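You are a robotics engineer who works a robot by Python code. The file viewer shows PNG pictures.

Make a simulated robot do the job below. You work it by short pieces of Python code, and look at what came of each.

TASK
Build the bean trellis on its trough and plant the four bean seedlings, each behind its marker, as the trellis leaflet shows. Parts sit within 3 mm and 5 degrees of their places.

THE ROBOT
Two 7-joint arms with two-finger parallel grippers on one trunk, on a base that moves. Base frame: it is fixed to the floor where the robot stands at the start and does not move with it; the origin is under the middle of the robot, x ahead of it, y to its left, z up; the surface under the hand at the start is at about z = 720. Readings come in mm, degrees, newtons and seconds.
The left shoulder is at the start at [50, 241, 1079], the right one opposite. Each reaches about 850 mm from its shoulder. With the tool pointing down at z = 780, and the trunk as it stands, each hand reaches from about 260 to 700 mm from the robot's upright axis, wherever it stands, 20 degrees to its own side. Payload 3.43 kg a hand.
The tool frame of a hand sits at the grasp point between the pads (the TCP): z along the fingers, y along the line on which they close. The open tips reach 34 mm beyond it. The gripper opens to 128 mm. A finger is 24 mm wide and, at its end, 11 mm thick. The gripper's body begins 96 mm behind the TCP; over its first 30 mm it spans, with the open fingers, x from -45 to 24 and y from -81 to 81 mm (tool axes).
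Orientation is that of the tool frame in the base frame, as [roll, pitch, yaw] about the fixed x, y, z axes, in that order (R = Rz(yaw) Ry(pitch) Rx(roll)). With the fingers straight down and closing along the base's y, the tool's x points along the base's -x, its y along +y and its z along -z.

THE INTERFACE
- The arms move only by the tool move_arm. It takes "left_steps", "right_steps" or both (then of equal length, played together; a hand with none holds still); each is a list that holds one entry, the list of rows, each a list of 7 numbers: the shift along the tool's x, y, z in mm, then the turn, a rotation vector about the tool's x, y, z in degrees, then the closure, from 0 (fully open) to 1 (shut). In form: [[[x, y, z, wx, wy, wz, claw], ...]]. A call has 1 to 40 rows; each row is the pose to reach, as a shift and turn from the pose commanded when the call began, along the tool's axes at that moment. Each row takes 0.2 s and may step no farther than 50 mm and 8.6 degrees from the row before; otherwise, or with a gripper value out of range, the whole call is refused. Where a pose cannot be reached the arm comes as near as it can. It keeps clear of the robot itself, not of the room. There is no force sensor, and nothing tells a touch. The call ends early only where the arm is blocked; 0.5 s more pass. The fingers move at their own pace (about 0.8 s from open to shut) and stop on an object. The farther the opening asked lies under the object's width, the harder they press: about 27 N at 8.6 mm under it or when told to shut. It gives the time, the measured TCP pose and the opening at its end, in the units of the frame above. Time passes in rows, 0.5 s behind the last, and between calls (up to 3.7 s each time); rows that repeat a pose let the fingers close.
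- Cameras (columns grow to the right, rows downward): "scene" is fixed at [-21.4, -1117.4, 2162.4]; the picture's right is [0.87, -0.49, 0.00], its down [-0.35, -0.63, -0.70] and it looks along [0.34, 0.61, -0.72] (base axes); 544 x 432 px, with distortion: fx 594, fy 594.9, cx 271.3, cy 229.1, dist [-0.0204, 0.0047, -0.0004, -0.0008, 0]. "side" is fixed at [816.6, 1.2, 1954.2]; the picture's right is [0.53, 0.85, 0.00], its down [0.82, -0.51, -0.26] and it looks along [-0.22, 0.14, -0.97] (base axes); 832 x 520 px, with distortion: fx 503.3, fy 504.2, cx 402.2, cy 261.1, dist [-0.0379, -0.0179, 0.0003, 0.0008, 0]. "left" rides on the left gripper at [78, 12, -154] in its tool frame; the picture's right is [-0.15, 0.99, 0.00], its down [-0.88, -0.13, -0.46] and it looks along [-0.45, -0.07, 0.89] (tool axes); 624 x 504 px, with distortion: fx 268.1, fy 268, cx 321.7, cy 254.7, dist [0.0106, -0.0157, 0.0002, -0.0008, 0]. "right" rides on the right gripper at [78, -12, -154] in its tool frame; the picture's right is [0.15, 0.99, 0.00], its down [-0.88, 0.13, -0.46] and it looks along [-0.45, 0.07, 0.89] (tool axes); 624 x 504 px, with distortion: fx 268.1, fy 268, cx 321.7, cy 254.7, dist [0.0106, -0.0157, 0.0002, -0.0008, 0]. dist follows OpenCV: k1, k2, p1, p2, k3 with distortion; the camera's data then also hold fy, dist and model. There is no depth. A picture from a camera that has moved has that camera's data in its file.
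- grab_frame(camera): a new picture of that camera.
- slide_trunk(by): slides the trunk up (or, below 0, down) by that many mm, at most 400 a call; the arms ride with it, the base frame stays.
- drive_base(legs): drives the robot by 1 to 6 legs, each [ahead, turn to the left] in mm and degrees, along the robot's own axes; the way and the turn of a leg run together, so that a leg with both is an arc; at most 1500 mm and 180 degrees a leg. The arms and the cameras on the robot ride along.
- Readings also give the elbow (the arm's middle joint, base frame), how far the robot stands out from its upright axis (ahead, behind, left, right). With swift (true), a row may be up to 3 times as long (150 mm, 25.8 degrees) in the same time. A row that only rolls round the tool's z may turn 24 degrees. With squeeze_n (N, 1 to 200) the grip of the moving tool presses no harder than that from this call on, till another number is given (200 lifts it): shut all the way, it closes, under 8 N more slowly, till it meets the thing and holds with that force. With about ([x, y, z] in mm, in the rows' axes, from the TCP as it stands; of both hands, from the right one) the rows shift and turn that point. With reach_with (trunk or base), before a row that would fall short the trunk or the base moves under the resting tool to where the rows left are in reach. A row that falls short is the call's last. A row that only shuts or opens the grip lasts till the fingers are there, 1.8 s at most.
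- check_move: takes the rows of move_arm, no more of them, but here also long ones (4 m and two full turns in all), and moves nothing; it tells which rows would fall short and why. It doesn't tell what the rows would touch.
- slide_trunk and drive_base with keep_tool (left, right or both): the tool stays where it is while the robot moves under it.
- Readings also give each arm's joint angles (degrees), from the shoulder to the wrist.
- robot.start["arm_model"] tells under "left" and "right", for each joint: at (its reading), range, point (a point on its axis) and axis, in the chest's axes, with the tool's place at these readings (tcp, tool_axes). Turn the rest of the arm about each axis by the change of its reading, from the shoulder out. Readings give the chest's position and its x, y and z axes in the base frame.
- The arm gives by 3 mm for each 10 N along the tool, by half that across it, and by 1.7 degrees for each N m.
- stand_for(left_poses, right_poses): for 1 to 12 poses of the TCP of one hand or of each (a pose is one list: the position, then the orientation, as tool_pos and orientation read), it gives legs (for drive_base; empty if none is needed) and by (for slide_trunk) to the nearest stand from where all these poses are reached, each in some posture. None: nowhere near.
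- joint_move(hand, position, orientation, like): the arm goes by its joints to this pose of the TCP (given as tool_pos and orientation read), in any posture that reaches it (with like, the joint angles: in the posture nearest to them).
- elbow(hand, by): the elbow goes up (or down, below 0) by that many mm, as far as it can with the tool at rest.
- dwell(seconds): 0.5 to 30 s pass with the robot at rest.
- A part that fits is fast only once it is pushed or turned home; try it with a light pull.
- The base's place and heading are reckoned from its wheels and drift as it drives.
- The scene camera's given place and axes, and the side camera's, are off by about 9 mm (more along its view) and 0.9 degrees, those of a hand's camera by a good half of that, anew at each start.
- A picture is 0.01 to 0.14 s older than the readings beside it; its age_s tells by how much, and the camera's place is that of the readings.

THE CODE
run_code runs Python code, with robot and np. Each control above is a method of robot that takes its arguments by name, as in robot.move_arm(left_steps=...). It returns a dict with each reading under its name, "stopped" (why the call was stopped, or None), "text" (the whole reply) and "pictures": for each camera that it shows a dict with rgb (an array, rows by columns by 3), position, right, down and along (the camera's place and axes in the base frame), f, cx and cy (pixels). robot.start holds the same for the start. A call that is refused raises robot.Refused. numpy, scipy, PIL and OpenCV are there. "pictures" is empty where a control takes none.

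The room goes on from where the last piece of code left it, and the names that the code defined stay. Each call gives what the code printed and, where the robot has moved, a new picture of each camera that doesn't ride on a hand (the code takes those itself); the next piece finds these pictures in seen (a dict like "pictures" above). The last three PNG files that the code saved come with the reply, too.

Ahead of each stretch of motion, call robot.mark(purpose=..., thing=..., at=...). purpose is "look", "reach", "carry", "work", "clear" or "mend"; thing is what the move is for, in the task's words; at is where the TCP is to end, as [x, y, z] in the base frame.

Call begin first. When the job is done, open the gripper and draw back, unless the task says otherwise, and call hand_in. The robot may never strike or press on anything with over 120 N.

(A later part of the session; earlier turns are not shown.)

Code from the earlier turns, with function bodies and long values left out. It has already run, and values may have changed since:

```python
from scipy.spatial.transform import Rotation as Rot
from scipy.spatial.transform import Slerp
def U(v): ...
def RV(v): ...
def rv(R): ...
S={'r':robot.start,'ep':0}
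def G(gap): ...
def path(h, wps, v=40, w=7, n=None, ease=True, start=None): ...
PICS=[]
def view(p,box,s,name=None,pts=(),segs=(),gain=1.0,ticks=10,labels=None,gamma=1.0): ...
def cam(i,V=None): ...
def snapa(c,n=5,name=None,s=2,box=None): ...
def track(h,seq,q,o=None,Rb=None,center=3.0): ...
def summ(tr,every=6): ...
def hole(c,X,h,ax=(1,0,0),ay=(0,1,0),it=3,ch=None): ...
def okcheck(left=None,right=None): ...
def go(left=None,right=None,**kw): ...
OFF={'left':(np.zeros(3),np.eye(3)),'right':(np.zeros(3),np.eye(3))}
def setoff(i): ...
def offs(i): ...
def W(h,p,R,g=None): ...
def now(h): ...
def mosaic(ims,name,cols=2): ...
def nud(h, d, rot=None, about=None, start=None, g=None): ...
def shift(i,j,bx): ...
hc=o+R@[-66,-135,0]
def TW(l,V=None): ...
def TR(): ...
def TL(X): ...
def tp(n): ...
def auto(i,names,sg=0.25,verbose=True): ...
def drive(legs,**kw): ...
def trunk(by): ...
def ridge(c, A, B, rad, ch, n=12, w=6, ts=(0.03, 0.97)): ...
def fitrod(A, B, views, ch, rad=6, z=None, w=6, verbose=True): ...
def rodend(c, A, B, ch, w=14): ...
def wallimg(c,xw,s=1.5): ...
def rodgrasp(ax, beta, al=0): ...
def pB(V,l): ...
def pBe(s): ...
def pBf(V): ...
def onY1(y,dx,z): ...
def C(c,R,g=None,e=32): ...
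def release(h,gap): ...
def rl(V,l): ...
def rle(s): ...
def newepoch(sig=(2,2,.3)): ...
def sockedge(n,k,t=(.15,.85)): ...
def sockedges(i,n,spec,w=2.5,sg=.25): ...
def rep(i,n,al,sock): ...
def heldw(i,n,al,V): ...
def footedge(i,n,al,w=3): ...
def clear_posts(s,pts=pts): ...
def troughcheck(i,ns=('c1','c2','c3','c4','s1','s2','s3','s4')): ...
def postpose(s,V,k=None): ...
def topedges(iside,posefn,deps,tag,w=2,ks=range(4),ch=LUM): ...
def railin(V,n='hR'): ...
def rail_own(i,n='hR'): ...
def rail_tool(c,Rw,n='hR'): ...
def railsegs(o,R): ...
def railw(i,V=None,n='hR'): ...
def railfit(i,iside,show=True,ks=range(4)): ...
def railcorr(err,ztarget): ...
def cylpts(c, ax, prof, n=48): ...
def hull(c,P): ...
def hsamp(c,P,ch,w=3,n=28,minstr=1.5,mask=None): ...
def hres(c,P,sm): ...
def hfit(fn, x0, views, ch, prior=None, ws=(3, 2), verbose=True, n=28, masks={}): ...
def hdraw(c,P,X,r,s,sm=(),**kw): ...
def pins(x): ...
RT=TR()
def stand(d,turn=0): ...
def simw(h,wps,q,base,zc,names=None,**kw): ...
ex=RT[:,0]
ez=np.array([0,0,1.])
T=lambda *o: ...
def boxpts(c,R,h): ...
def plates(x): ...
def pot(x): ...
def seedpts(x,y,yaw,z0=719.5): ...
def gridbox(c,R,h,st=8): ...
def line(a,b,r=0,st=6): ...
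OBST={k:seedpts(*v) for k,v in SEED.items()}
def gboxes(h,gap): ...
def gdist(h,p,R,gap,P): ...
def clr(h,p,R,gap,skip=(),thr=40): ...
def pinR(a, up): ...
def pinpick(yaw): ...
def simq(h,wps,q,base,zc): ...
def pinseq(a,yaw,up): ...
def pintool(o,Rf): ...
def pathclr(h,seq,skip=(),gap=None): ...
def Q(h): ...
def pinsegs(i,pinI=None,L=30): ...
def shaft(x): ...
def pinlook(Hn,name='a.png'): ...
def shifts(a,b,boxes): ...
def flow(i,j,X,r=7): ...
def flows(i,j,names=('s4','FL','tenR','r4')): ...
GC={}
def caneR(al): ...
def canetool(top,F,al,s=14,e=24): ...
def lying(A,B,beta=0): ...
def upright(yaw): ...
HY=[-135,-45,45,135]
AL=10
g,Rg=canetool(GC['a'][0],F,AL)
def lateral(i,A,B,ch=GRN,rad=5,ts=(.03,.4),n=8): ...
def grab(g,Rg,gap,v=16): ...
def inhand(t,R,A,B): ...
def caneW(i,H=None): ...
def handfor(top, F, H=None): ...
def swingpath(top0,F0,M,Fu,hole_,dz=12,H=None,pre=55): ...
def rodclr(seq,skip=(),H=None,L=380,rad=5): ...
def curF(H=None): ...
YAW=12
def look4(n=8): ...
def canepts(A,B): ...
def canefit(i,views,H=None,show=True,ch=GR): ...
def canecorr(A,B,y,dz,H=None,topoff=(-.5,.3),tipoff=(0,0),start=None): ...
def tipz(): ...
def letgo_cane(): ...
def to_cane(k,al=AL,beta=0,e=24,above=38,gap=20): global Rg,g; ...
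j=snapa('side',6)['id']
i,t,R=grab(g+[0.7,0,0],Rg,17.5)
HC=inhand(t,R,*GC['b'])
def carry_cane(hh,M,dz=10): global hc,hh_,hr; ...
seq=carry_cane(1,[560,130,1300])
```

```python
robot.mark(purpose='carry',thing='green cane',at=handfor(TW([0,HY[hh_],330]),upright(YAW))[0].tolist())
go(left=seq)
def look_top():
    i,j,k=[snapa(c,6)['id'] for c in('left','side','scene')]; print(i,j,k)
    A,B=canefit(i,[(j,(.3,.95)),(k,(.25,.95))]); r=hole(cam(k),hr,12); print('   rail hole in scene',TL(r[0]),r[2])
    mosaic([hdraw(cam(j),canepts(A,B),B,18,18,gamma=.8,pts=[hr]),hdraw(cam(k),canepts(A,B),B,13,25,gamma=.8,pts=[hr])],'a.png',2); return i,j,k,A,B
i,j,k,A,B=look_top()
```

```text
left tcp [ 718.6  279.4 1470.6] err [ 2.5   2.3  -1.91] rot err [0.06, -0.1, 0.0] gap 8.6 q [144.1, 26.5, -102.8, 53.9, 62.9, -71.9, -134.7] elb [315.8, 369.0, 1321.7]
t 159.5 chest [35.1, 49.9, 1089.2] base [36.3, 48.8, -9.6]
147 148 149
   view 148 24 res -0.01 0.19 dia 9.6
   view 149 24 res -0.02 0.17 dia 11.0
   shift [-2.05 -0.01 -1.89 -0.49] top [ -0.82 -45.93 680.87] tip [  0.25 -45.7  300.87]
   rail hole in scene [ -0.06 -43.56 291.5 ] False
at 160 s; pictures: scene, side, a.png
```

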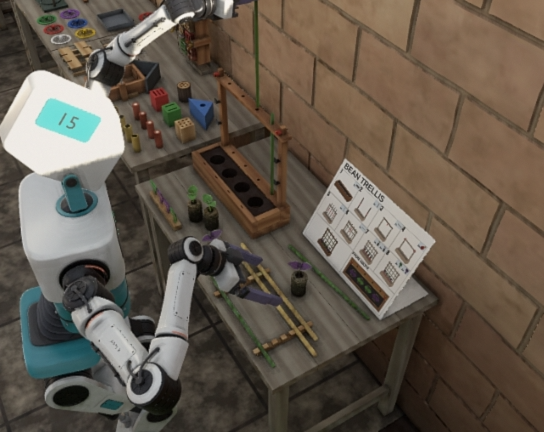

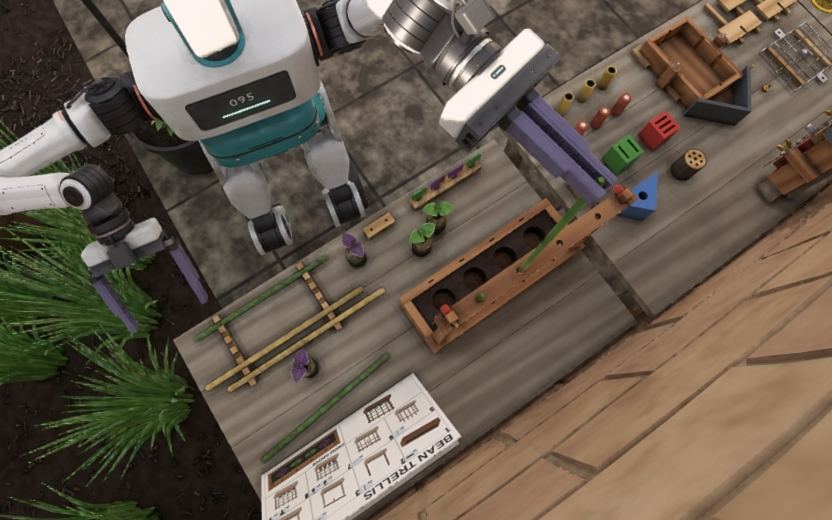

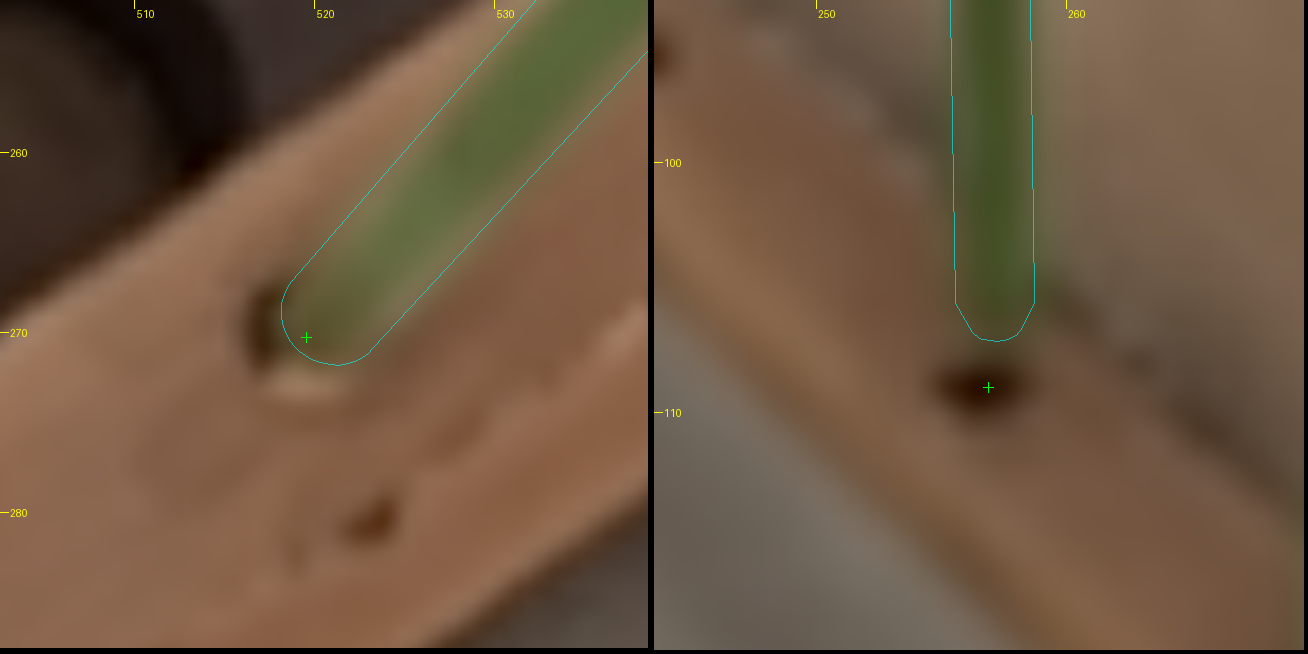

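```python
def through_rail(i,A,B,target,stop=7):
    lb=TL(B); d=np.array([target[0]-lb[0],target[1]-lb[1],0]); z0=offs(i)[0][2]; h=lb[2]-291.5; print('corr',d,h)
    a=nud('left',RT@d-ez*(h-4)); b=nud('left',RT@d-ez*(h+8))
    go(left=[a]+path('left',[b],n=3,start=a,ease=False),quiet=True)
    i2,j2,k2=[snapa(c,4)['id'] for c in('left','side','scene')]; lag=offs(i2)[0][2]-z0; sl=shift(i,i2,(306,210,326,230)); print('lag',lag,'slip',sl)
    if lag>2.2 or abs(sl[1])>.8: print('NOT FREE'); return None
    A,B=canefit(i2,[(j2,(.3,.9)),(k2,(.25,.9))]); la=TL(A); lb=TL(B)
    d=np.array([(target[0]-la[0])*.7,(target[1]-la[1])*.7,stop-lb[2]]); print('descent',d)
    go(left=path('left',[nud('left',RT@d,rot=RT@[-.08,0,0],about=HC[0])],v=28))
    return True
def look_low(ts=(.3,.96)):
    i,j,k=[snapa(c,8)['id'] for c in('left','side','scene')]; print(i,j,k)
    A,B=canefit(i,[(k,ts)]); r=hole(cam(k),hc,11); print('   kinematic',[TL(x) for x in caneW(i)],'trough hole in scene',TL(r[0]),r[2])
    mosaic([hdraw(cam(j),canepts(A,B)+[cylpts(A,B-A,[(0,3.2),(0.1,3.2)])],(A+B)/2,40,9,gamma=.8,pts=[hc]),hdraw(cam(k),canepts(A,B),B,13,27,gamma=.8,pts=[hc])],'a.png',2); return i,j,k,A,B
if through_rail(i,A,B,(-.7,-44.6)): i,j,k,A,B=look_low()
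```

```text
corr [-0.95  1.1   0.  ] 9.373747390168546
lag -0.5203682684439173 slip (np.float64(0.0), np.float64(0.0), 1.0)
   view 151 24 res 0.00 0.09 dia 9.4
   view 152 24 res -0.06 0.15 dia 10.8
   shift [-2.44  0.24 -2.08  0.48] top [ -2.35 -44.57 662.96] tip [ -1.28 -43.92 282.96]
descent [   1.16   -0.02 -275.96]
left tcp [ 716.2  280.7 1179.1] err [-0.05  2.52 -0.08] rot err [0.04, 0.29, 0.0] gap 8.6 q [128.2, 51.2, -114.3, 107.6, 34.1, -75.9, -92.2] elb [330.7, 475.8, 1213.0]
t 163.3 chest [35.1, 51.0, 1091.7] base [36.3, 48.8, -9.6]
153 154 155
   view 155 21 res -0.05 0.14 dia 11.5
   shift [-0.28  0.14 -0.6   0.32] top [ -0.65 -43.71 388.76] tip [ -2.96 -43.66   8.76]
   kinematic [array([ -0.37, -43.85, 388.76]), array([ -2.36, -43.98,   8.76])] trough hole in scene [  1.3  -40.55   0.  ] True
at 163 s; pictures: scene, side, a.png
```

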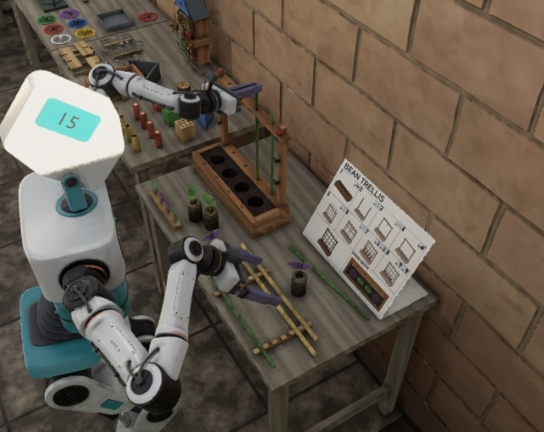

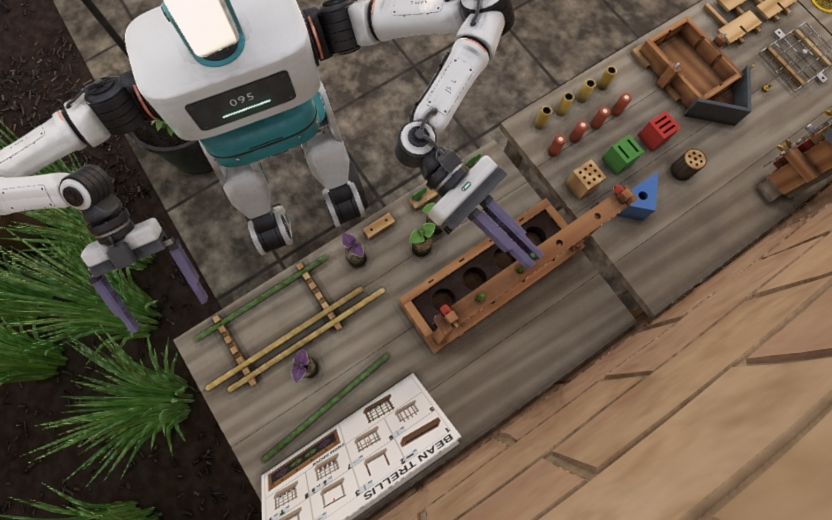

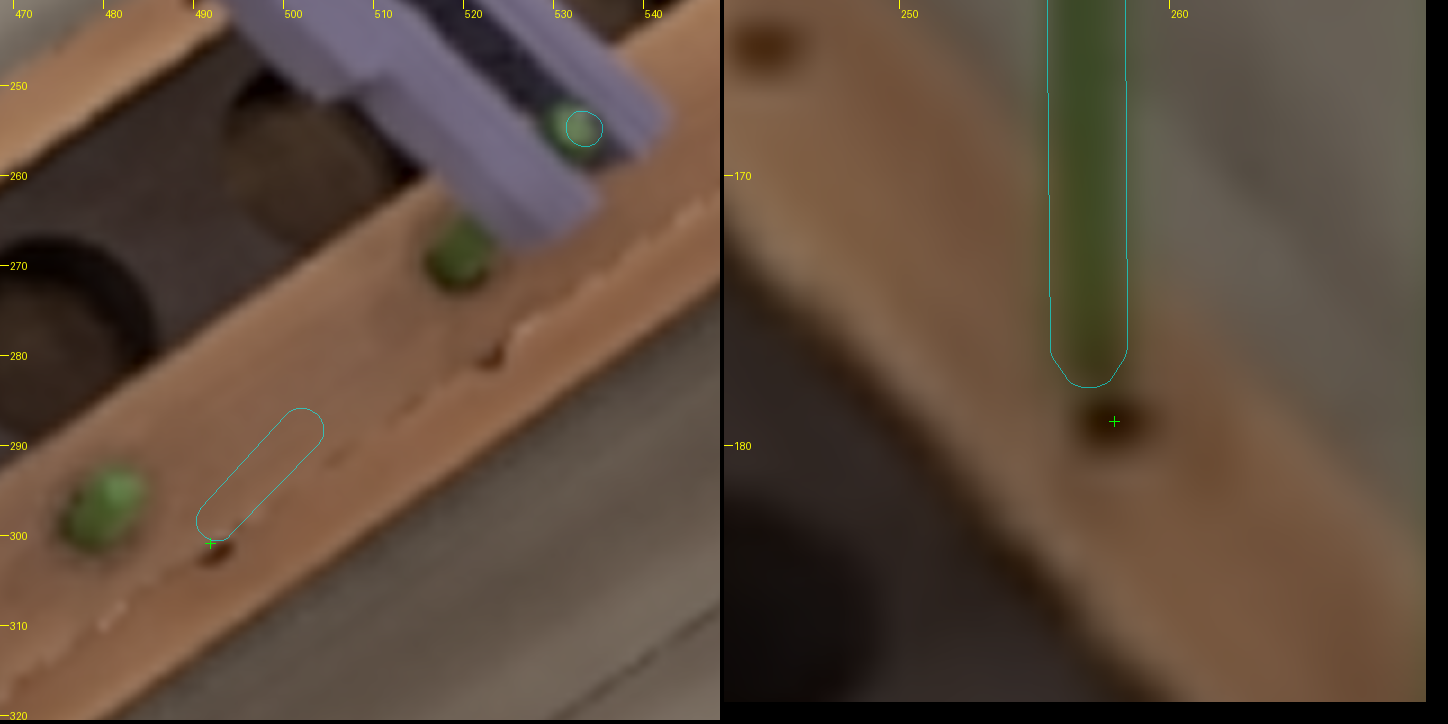

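```python
def tipmove(dtop,dtip,dz,start=None):
    db=np.array(dtip,float)-dtop; return nud('left',RT@[dtop[0],dtop[1],dz],rot=RT@np.degrees([db[1]/380,-db[0]/380,0]),about=HC[0],start=start)
go(left=path('left',[tipmove((.7,-.2),(2.3,-.7),-6)],n=2),quiet=True)
i,j,k,A,B=look_low()
```

```text
156 157 158
   view 158 22 res -0.03 0.13 dia 11.2
   shift [-0.15  0.08 -0.3   0.17] top [  0.99 -42.88 382.67] tip [  2.94 -42.09   2.68]
   kinematic [array([  1.14, -42.96, 382.67]), array([  3.24, -42.26,   2.68])] trough hole in scene [  4.83 -39.55  -0.  ] True
at 164 s; pictures: scene, side, a.png
```

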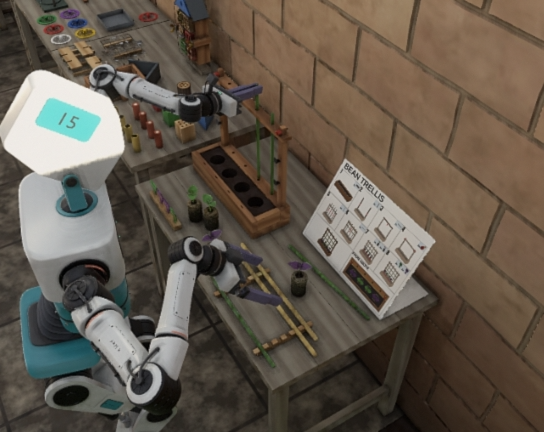

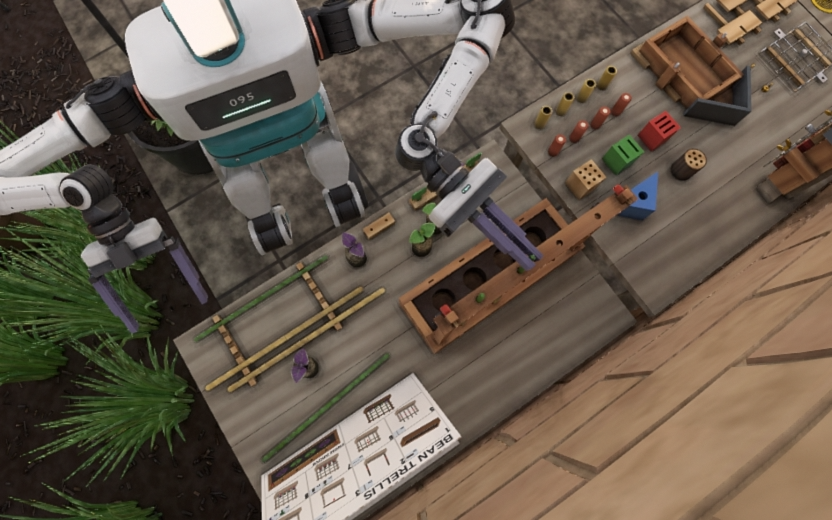

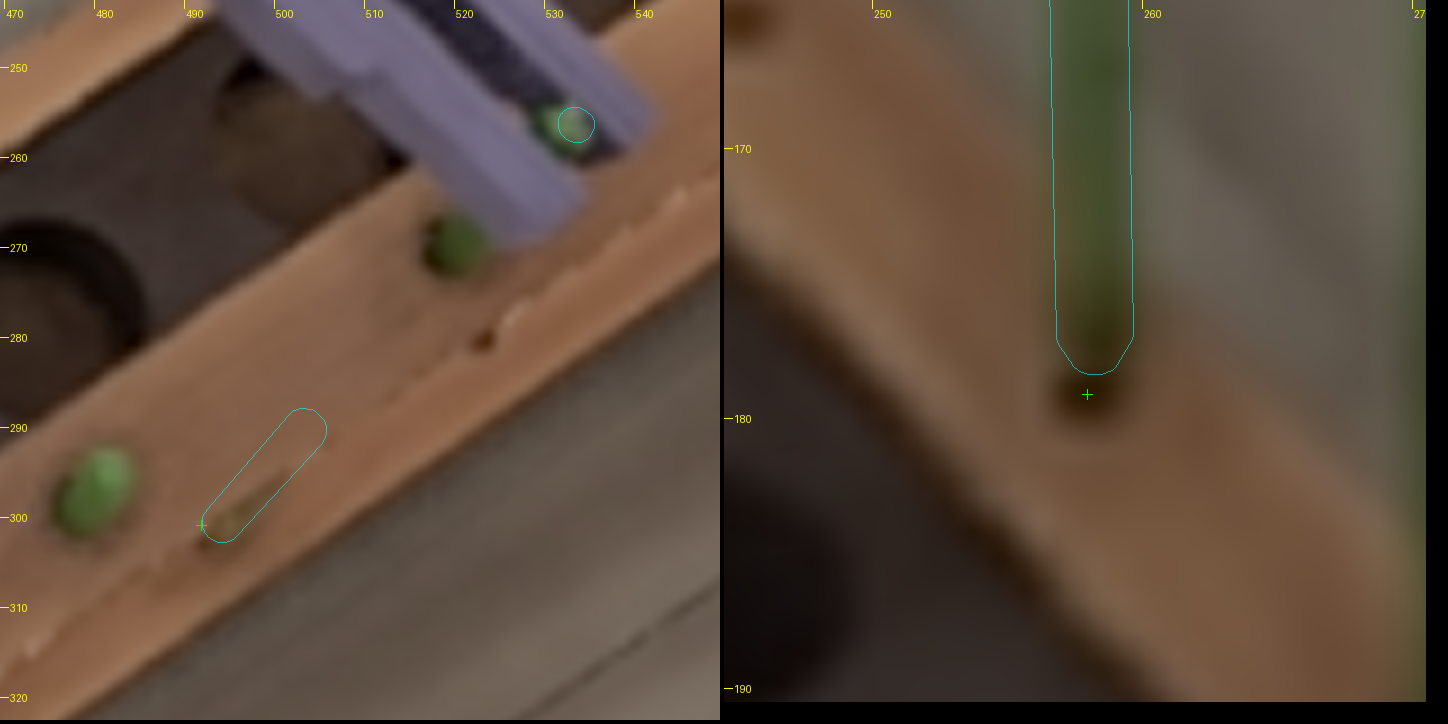

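```python
go(left=path('left',[tipmove((-.9,-1.0),(-1.8,-1.8),-1)],n=1),quiet=True)
i,j,k,A,B=look_low()
for q in (150,153,156,i): print(q,offs(q)[0],rv(offs(q)[1]),PICS[q]['state']['left_joint angles'])
```

```text
159 160 161
   view 161 22 res -0.02 0.08 dia 11.2
   shift [-0.14  0.08 -0.28  0.16] top [ -0.17 -44.66 381.55] tip [ -0.19 -46.8    1.55]
   kinematic [array([ -0.03, -44.74, 381.55]), array([  0.09, -46.97,   1.55])] trough hole in scene [  4.49 -40.49  -0.  ] True
150 [ 2.41  2.64 -2.21] [ 0.07 -0.1   0.03] [143.9, 29.7, -103.2, 60.4, 61.3, -72.6, -131.1]
153 [ 0.69  3.57 -0.29] [ 0.05  0.3  -0.01] [128.2, 51.2, -114.3, 107.6, 34.1, -75.9, -92.2]
156 [ 1.51  4.73 -0.55] [ 0.26 -0.06 -0.01] [127.3, 51.4, -114.7, 108.0, 32.3, -75.8, -91.0]
159 [ 1.26  3.85 -0.57] [-0.06  0.08  0.08] [127.3, 51.3, -114.5, 108.1, 32.8, -76.0, -90.7]
at 165 s; pictures: scene, side, a.png
```

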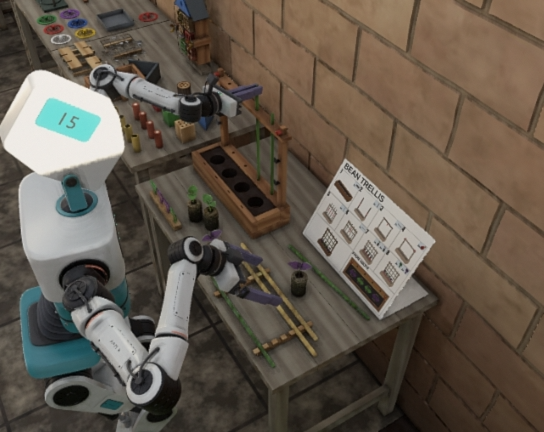

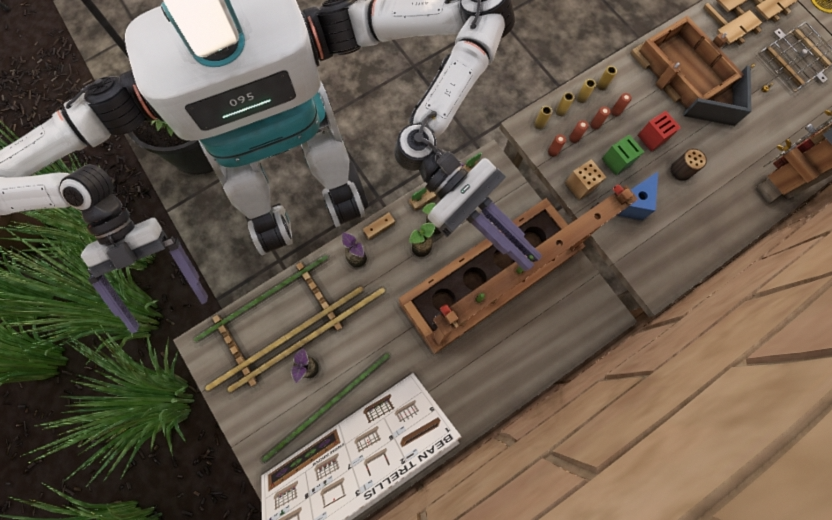

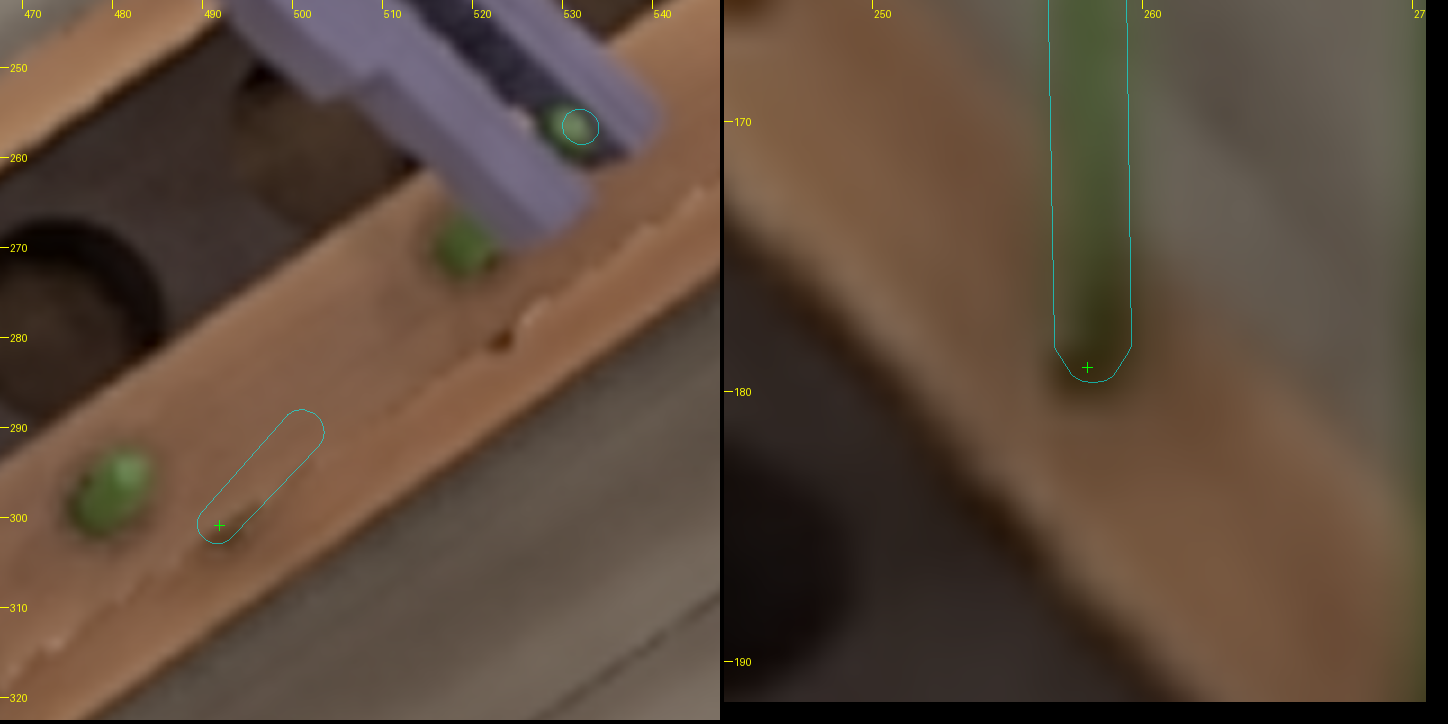

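```python
def into_trough(i,dtop=(0,0),dtip=(0,0)):
    z0=offs(i)[0][2]; h=TL(caneW(i)[1])[2]
    a=tipmove(dtop,dtip,-min(1.5,h*.6)); b=tipmove(dtop,dtip,-(h+7))
    go(left=[a]+path('left',[b],n=3,start=a,ease=False),quiet=True)
    i2=tipz(); lag=offs(i2)[0][2]-z0; sl=shift(i,i2,(306,213,326,230)); print('lag',lag,'slip',sl)
    if lag>2.0 or abs(sl[1])>.8: print('NOT FREE'); return False
    lb=TL(caneW(i2)[1]); la=TL(caneW(i2)[0])
    robot.mark(purpose='work',thing='green cane',at=(now('left')[0]-ez*43).tolist())
    go(left=path('left',[nud('left',RT@[0,0,-51.8-lb[2]])],v=11),quiet=True); tipz(); return True
into_trough(i,(0.2,.5),(0.3,.7))
```

```text
162 top [  0.04 -45.06 372.4 ] tip [  0.02 -46.45  -7.6 ] offset [ 1.15  3.06 -1.17]
lag -0.5914647893275742 slip (np.float64(0.0), np.float64(0.0), 1.0)
163 top [ -0.87 -44.25 329.78] tip [  0.13 -45.91 -50.21] offset [0.23 3.84 0.36]
at 167 s; pictures: scene, side
```

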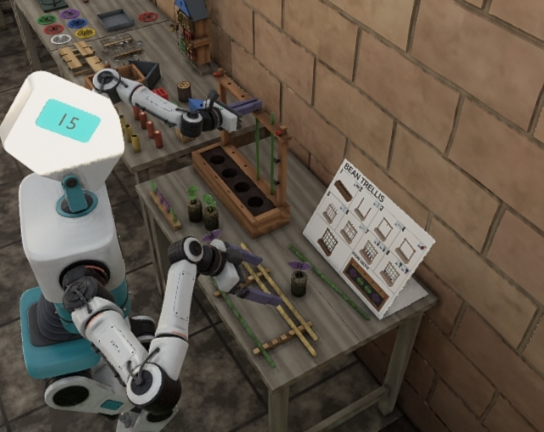

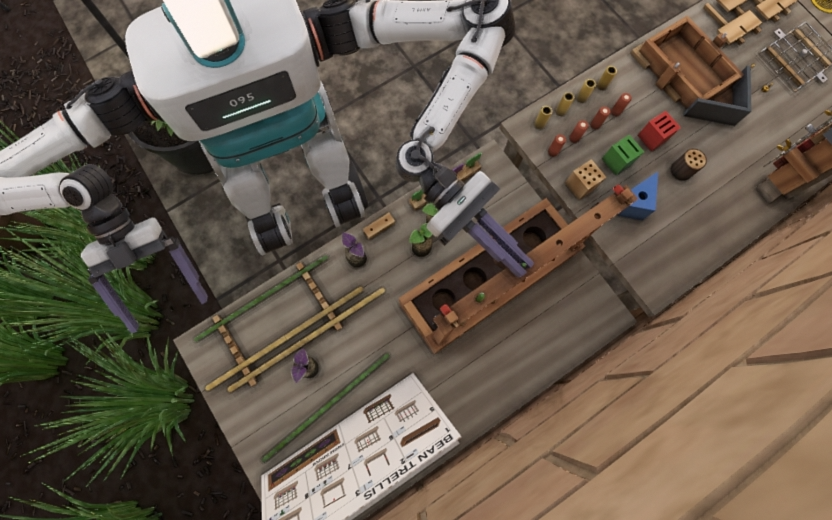

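```python
letgo_cane(); OBST['c2']=line(TW([0,HY[1],0]),TW([0,HY[1],330]),5)
seq=to_cane('c',gap=24)
robot.mark(purpose='reach',thing='green cane',at=g.tolist())
go(left=seq)
i=snapa('left',6,'a.png',2)['id']; j=snapa('side',6)['id']; print(i,j); flows(145,j,('BR','s4','tenR','r4'))
print(lateral(i,*GC['c'],ts=(.08,.3)),lateral(j,*GC['c'],ts=(.3,.97)),offs(i)[0],rv(offs(i)[1]))
```

```text
gap 25.7
[422.57   5.4  760.17] {'P1': (10.0, 5), 'gc': (7.0, 0), 'rack': (33.3, 0)}
21 {'rail': (11.7, 0), 'c2': (7.7, 2), 'P1': (28.2, 3), 'gc': (23.7, 0), 'rack': (38.5, 0)}
  max err 0.2 min margin 4 min elbow z 1090
left tcp [422.9   6.1 799.9] err [-0.28  5.62 -1.1 ] rot err [-0.07, 0.08, -0.1] gap 23.5 q [97.8, 23.6, -109.6, 110.7, 89.5, -61.9, 8.2] elb [428.8, 333.5, 1124.4]
t 173.5 chest [34.8, 50.7, 1091.3] base [36.4, 48.8, -9.6]
164 165
   BR [-0.01  0.01] 0.02 mm along x 0.0
   s4 [-0.01  0.01] 0.01 mm along x 0.0
   tenR [0.08 0.05] 0.05 mm along x 0.1
   r4 [-0.08 -0.12] 0.05 mm along x -0.3
[(30, 1.27), (42, 1.21), (54, 1.11), (66, 0.93), (78, 1.16), (90, 1.13), (102, 1.27), (114, 1.05)] [(114, -0.18), (150, 0.09), (187, 0.06), (223, -0.6), (259, -0.06), (296, -0.57), (332, -0.5), (369, -0.92)] [-0.24  5.79 -1.13] [-0.05  0.13 -0.15]
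at 174 s; pictures: scene, side, a.png
```

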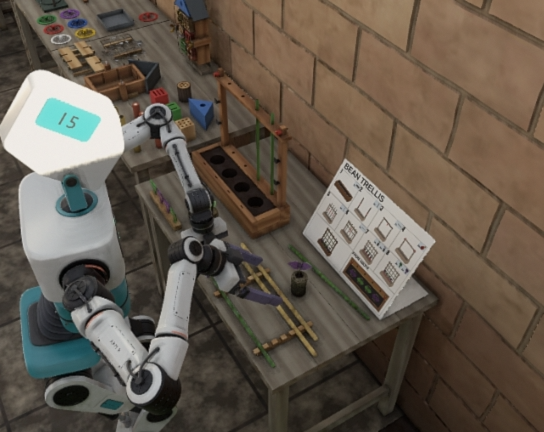

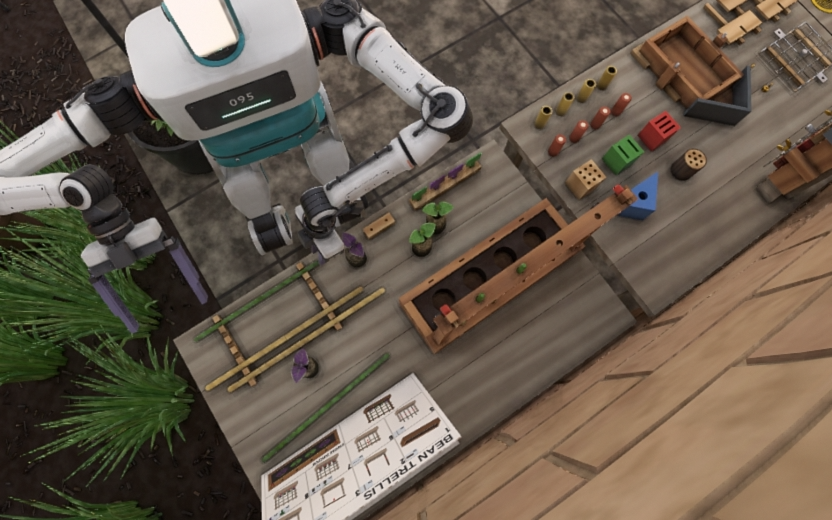

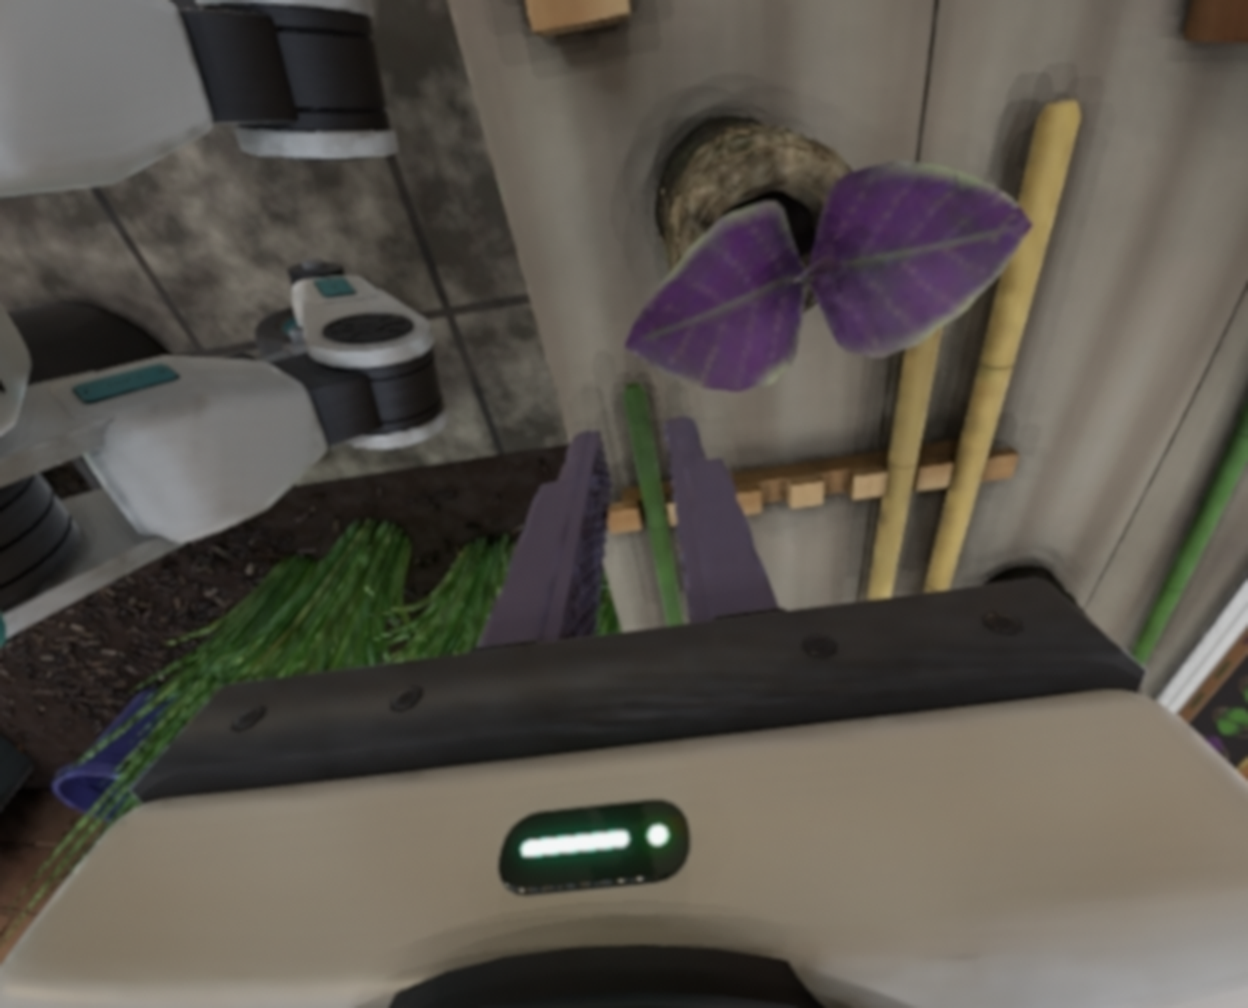

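```python
setoff(164); OFF['left']=(OFF['left'][0]+[.1,0,-.1],RV([.1,.15,-.1]))
i,t,R=grab(g+[0.9,0,0],Rg,21); HC=inhand(t,R,*GC['c']); OBST.pop('gc')
setoff(i); seq=carry_cane(2,[570,150,1305])
```

```text
left tcp [424.7   2.7 759.8] err [ 0.83  3.45 -1.61] rot err [-0.11, 0.24, -0.09] gap 8.5 q [93.9, 21.7, -113.0, 108.0, 85.2, -58.3, 8.7] elb [432.7, 327.2, 1102.9]
t 175.2 chest [34.7, 50.7, 1091.8] base [36.3, 48.8, -9.6]
166 tool error [ 0.46 -1.29  0.43] [-0.21  0.06  0.04]
top in hand [15.25 -1.29 21.71] dir [-0.98 -0.    0.18] tilt 10.21 skew -0.04
32 {'P1': (27.8, 3), 'rack': (31.4, 0)} {'P1': 28.4, 'rack': 27.9, 'rail': 5.0}
  max err 0.2 min margin 12 min elbow z 1109
True
at 175 s; pictures: scene, side
```

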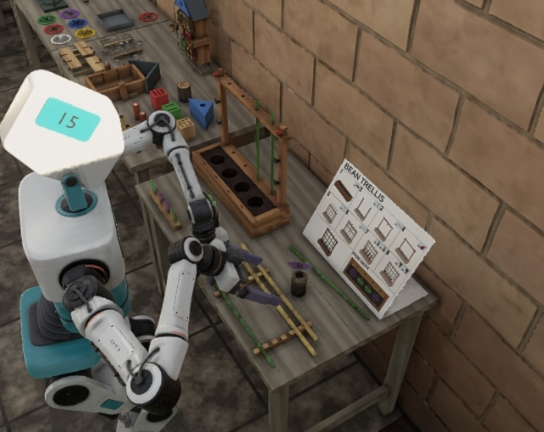

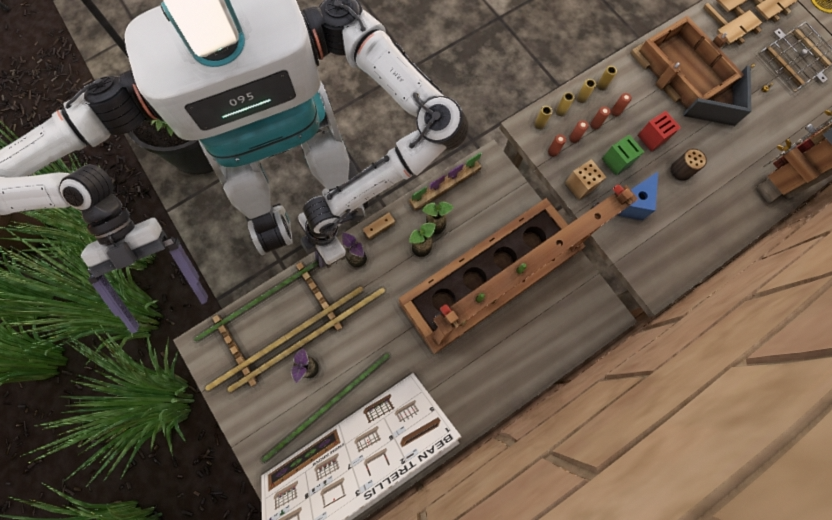

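```python
robot.mark(purpose='carry',thing='green cane',at=handfor(TW([0,HY[hh_],330]),upright(YAW))[0].tolist())
go(left=seq)
i,j,k,A,B=look_top(); print(offs(i)[0],rv(offs(i)[1]))
```

```text
left tcp [ 714.2  369.8 1470.1] err [ 2.29  2.83 -0.98] rot err [0.23, -0.05, -0.22] gap 8.5 q [144.8, 37.0, -100.2, 55.9, 63.4, -69.7, -143.8] elb [307.4, 419.8, 1296.3]
t 182.1 chest [35.2, 49.9, 1088.9] base [36.3, 48.8, -9.6]
167 168 169
   view 168 24 res -0.01 0.10 dia 9.1
   view 169 24 res -0.03 0.08 dia 10.4
   shift [-1.3   0.06 -2.06  0.23] top [ -0.16  45.04 680.76] tip [ -0.23  46.85 300.76]
   rail hole in scene [  1.36  48.11 291.5 ] True
[ 2.44  3.7  -1.8 ] [ 0.25 -0.09 -0.24]
at 182 s; pictures: scene, side, a.png
```

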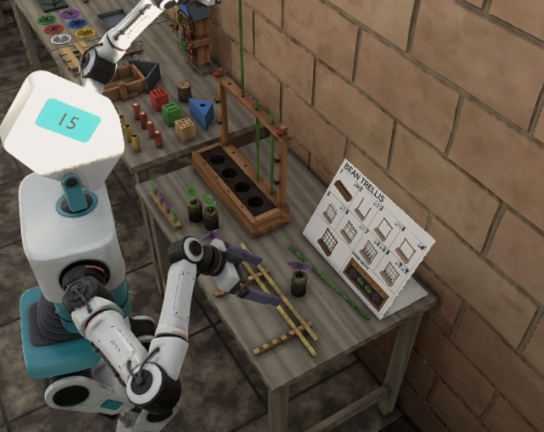

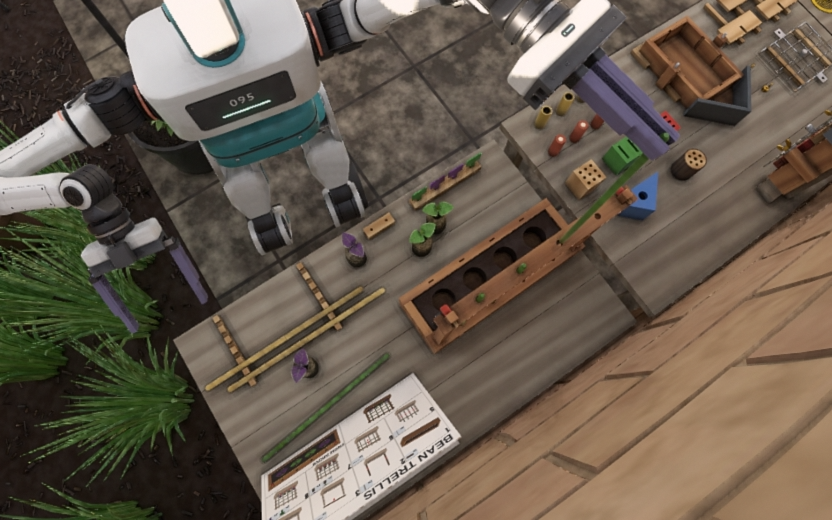

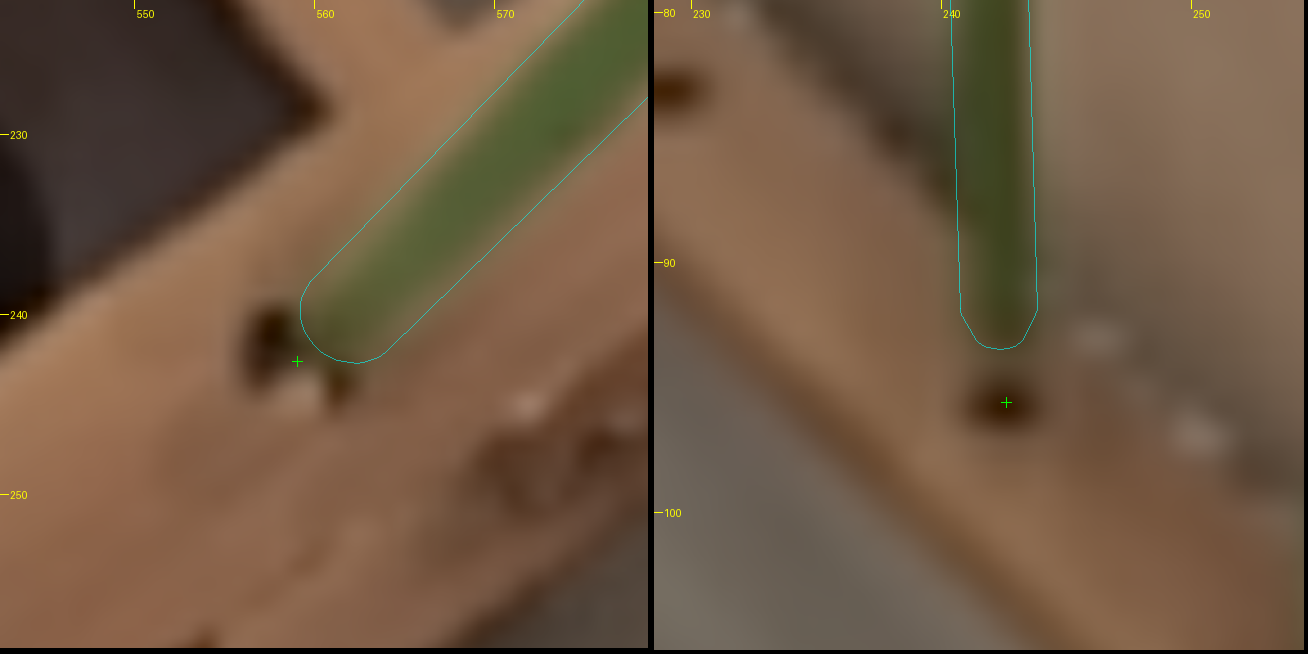

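```python
def through_rail(i,A,B,target,stop=5):
    lb=TL(B); d=np.array([target[0]-lb[0],target[1]-lb[1],0]); z0=offs(i)[0][2]; h=lb[2]-291.5; print('corr',d,h)
    a=nud('left',RT@d-ez*(h-4)); b=nud('left',RT@d-ez*(h+8))
    go(left=[a]+path('left',[b],n=3,start=a,ease=False),quiet=True)
    i2,j2,k2=[snapa(c,4)['id'] for c in('left','side','scene')]; lag=offs(i2)[0][2]-z0; sl=shift(i,i2,(306,210,326,230)); print('lag',lag,'slip',sl,rv(offs(i2)[1]))
    if lag>2.2 or abs(sl[1])>.8: print('NOT FREE'); return None
    A,B=canefit(i2,[(j2,(.3,.9)),(k2,(.25,.9))]); la=TL(A); lb=TL(B)
    # expected at the bottom: position offset (1.0,3.7), turn offset (.1,.1)
    do=np.array([1.0,3.7,0])-offs(i2)[0]; dr=np.radians(np.array([.1,.1,0])-rv(offs(i2)[1]))
    ka,kb=[TL(x) for x in caneW(i2)]; ptop=ka[:2]+do[:2]+[-.7,-.3]; tilt=(lb-la)[:2]+[-380*dr[1],380*dr[0]]
    dtop=np.array([-.4,HY[hh_]+.3])-ptop; dtip=dtop-tilt+[.4,-.3]; print('descent',dtop,dtip); dz=stop-lb[2]
    s=path('left',[tipmove(dtop,dtip,dz+20)],v=30,ease=False)+[tipmove(dtop,dtip,dz+x) for x in(8,2.5,0)]
    go(left=s); return True
if through_rail(i,A,B,(-.4,45.7)): i,j,k,A,B=look_low(); print(offs(i)[0],rv(offs(i)[1]))
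```

```text
corr [-0.17 -1.15  0.  ] 9.263715166053089
lag 0.6093186598579905 slip (np.float64(0.0), np.float64(0.0), 1.0) [ 0.26 -0.05 -0.27]
   view 171 24 res -0.00 0.08 dia 9.2
   view 172 24 res -0.04 0.09 dia 10.4
   shift [-1.86  0.12 -2.5   0.49] top [ -1.96  42.37 664.09] tip [ -2.22  44.44 284.09]
descent [0.83 1.73] [2.46 0.41]
left tcp [ 713.   370.1 1174.2] err [ 0.41  2.55 -0.44] rot err [-0.05, 0.18, -0.07] gap 8.5 q [128.1, 66.5, -112.8, 109.4, 32.2, -67.2, -102.0] elb [286.7, 531.9, 1174.7]
t 186.7 chest [35.7, 50.0, 1091.6] base [36.3, 48.8, -9.6]
173 174 175
   view 175 22 res -0.08 0.20 dia 11.9
   shift [-0.51  0.18 -1.48  0.55] top [ -0.27  45.36 384.7 ] tip [-1.47 43.96  4.7 ]
   kinematic [array([  0.24,  45.18, 384.7 ]), array([ 0.01, 43.42,  4.7 ])] trough hole in scene [ 3.95 51.02 -0.  ] True
[ 0.83  3.17 -1.32] [-0.08  0.28 -0.22]
at 187 s; pictures: scene, side, a.png
```

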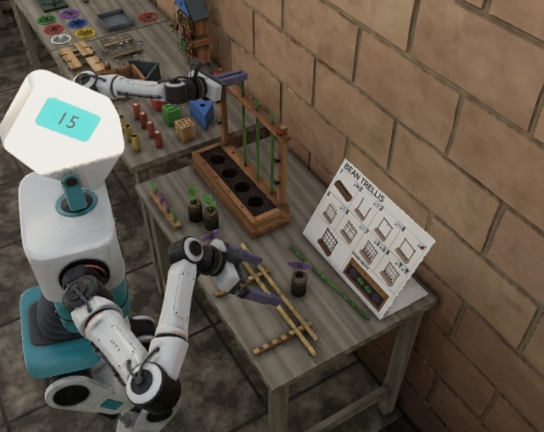

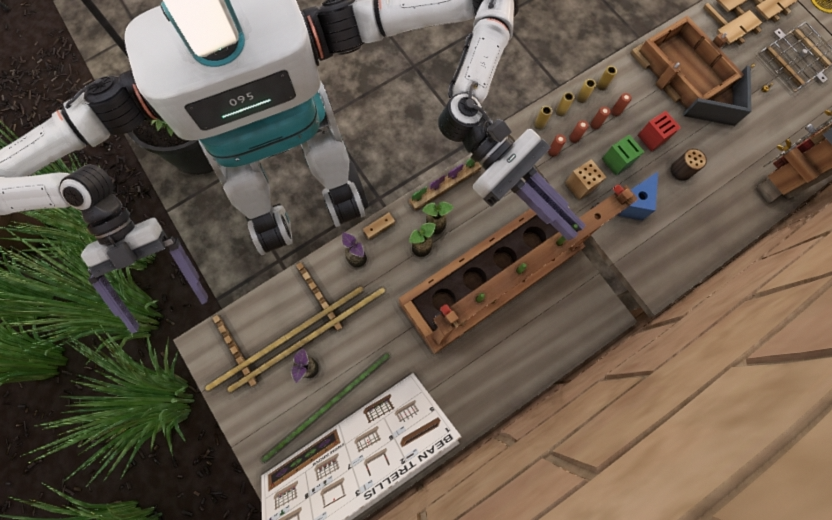

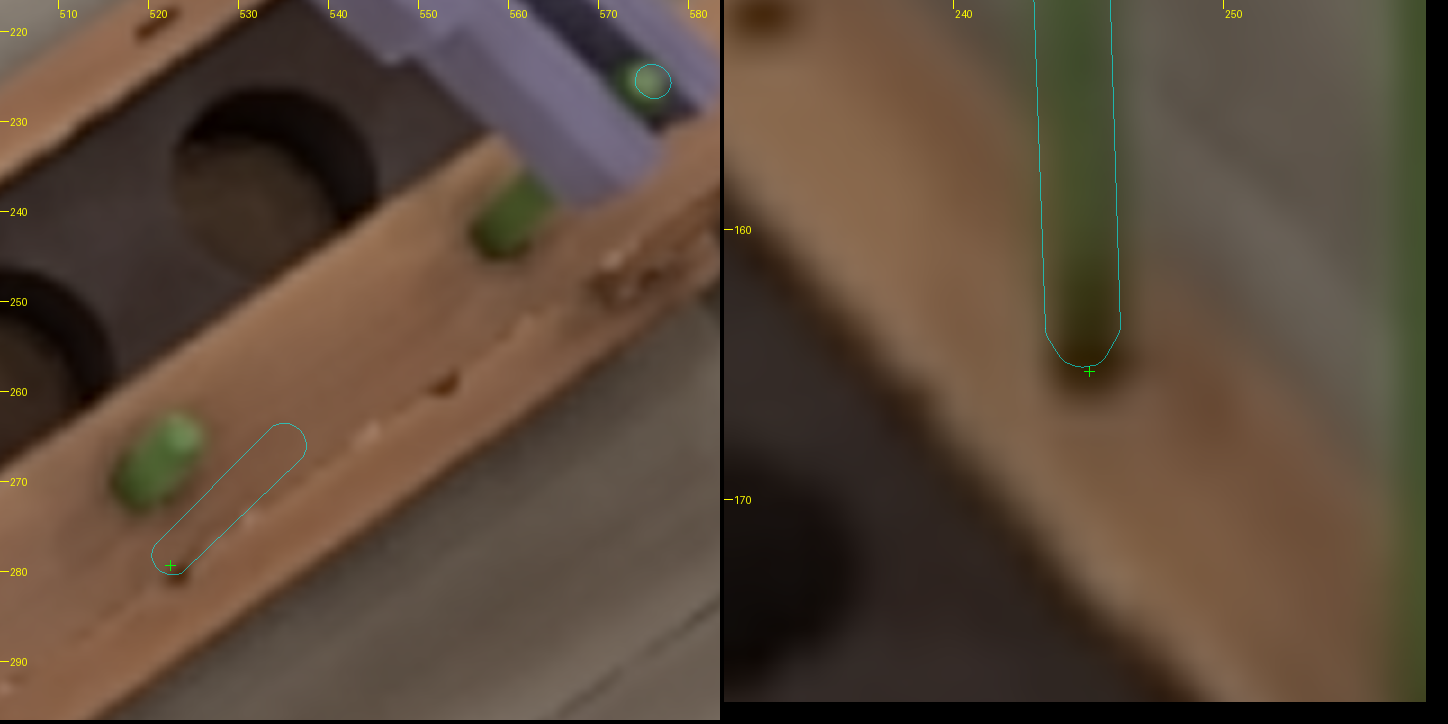

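```python
into_trough(i,(0.5,.4),(0.6,.5))
```

```text
176 top [  1.42  45.56 374.34] tip [ 1.32 44.03 -5.66] offset [1.51 3.2  0.01]
lag 1.3390599849587943 slip (np.float64(0.0), np.float64(0.25), 1.0)
177 top [ -1.11  45.23 330.84] tip [  0.5   44.59 -49.15] offset [-0.96  2.79  2.54]
at 189 s; pictures: scene, side
```

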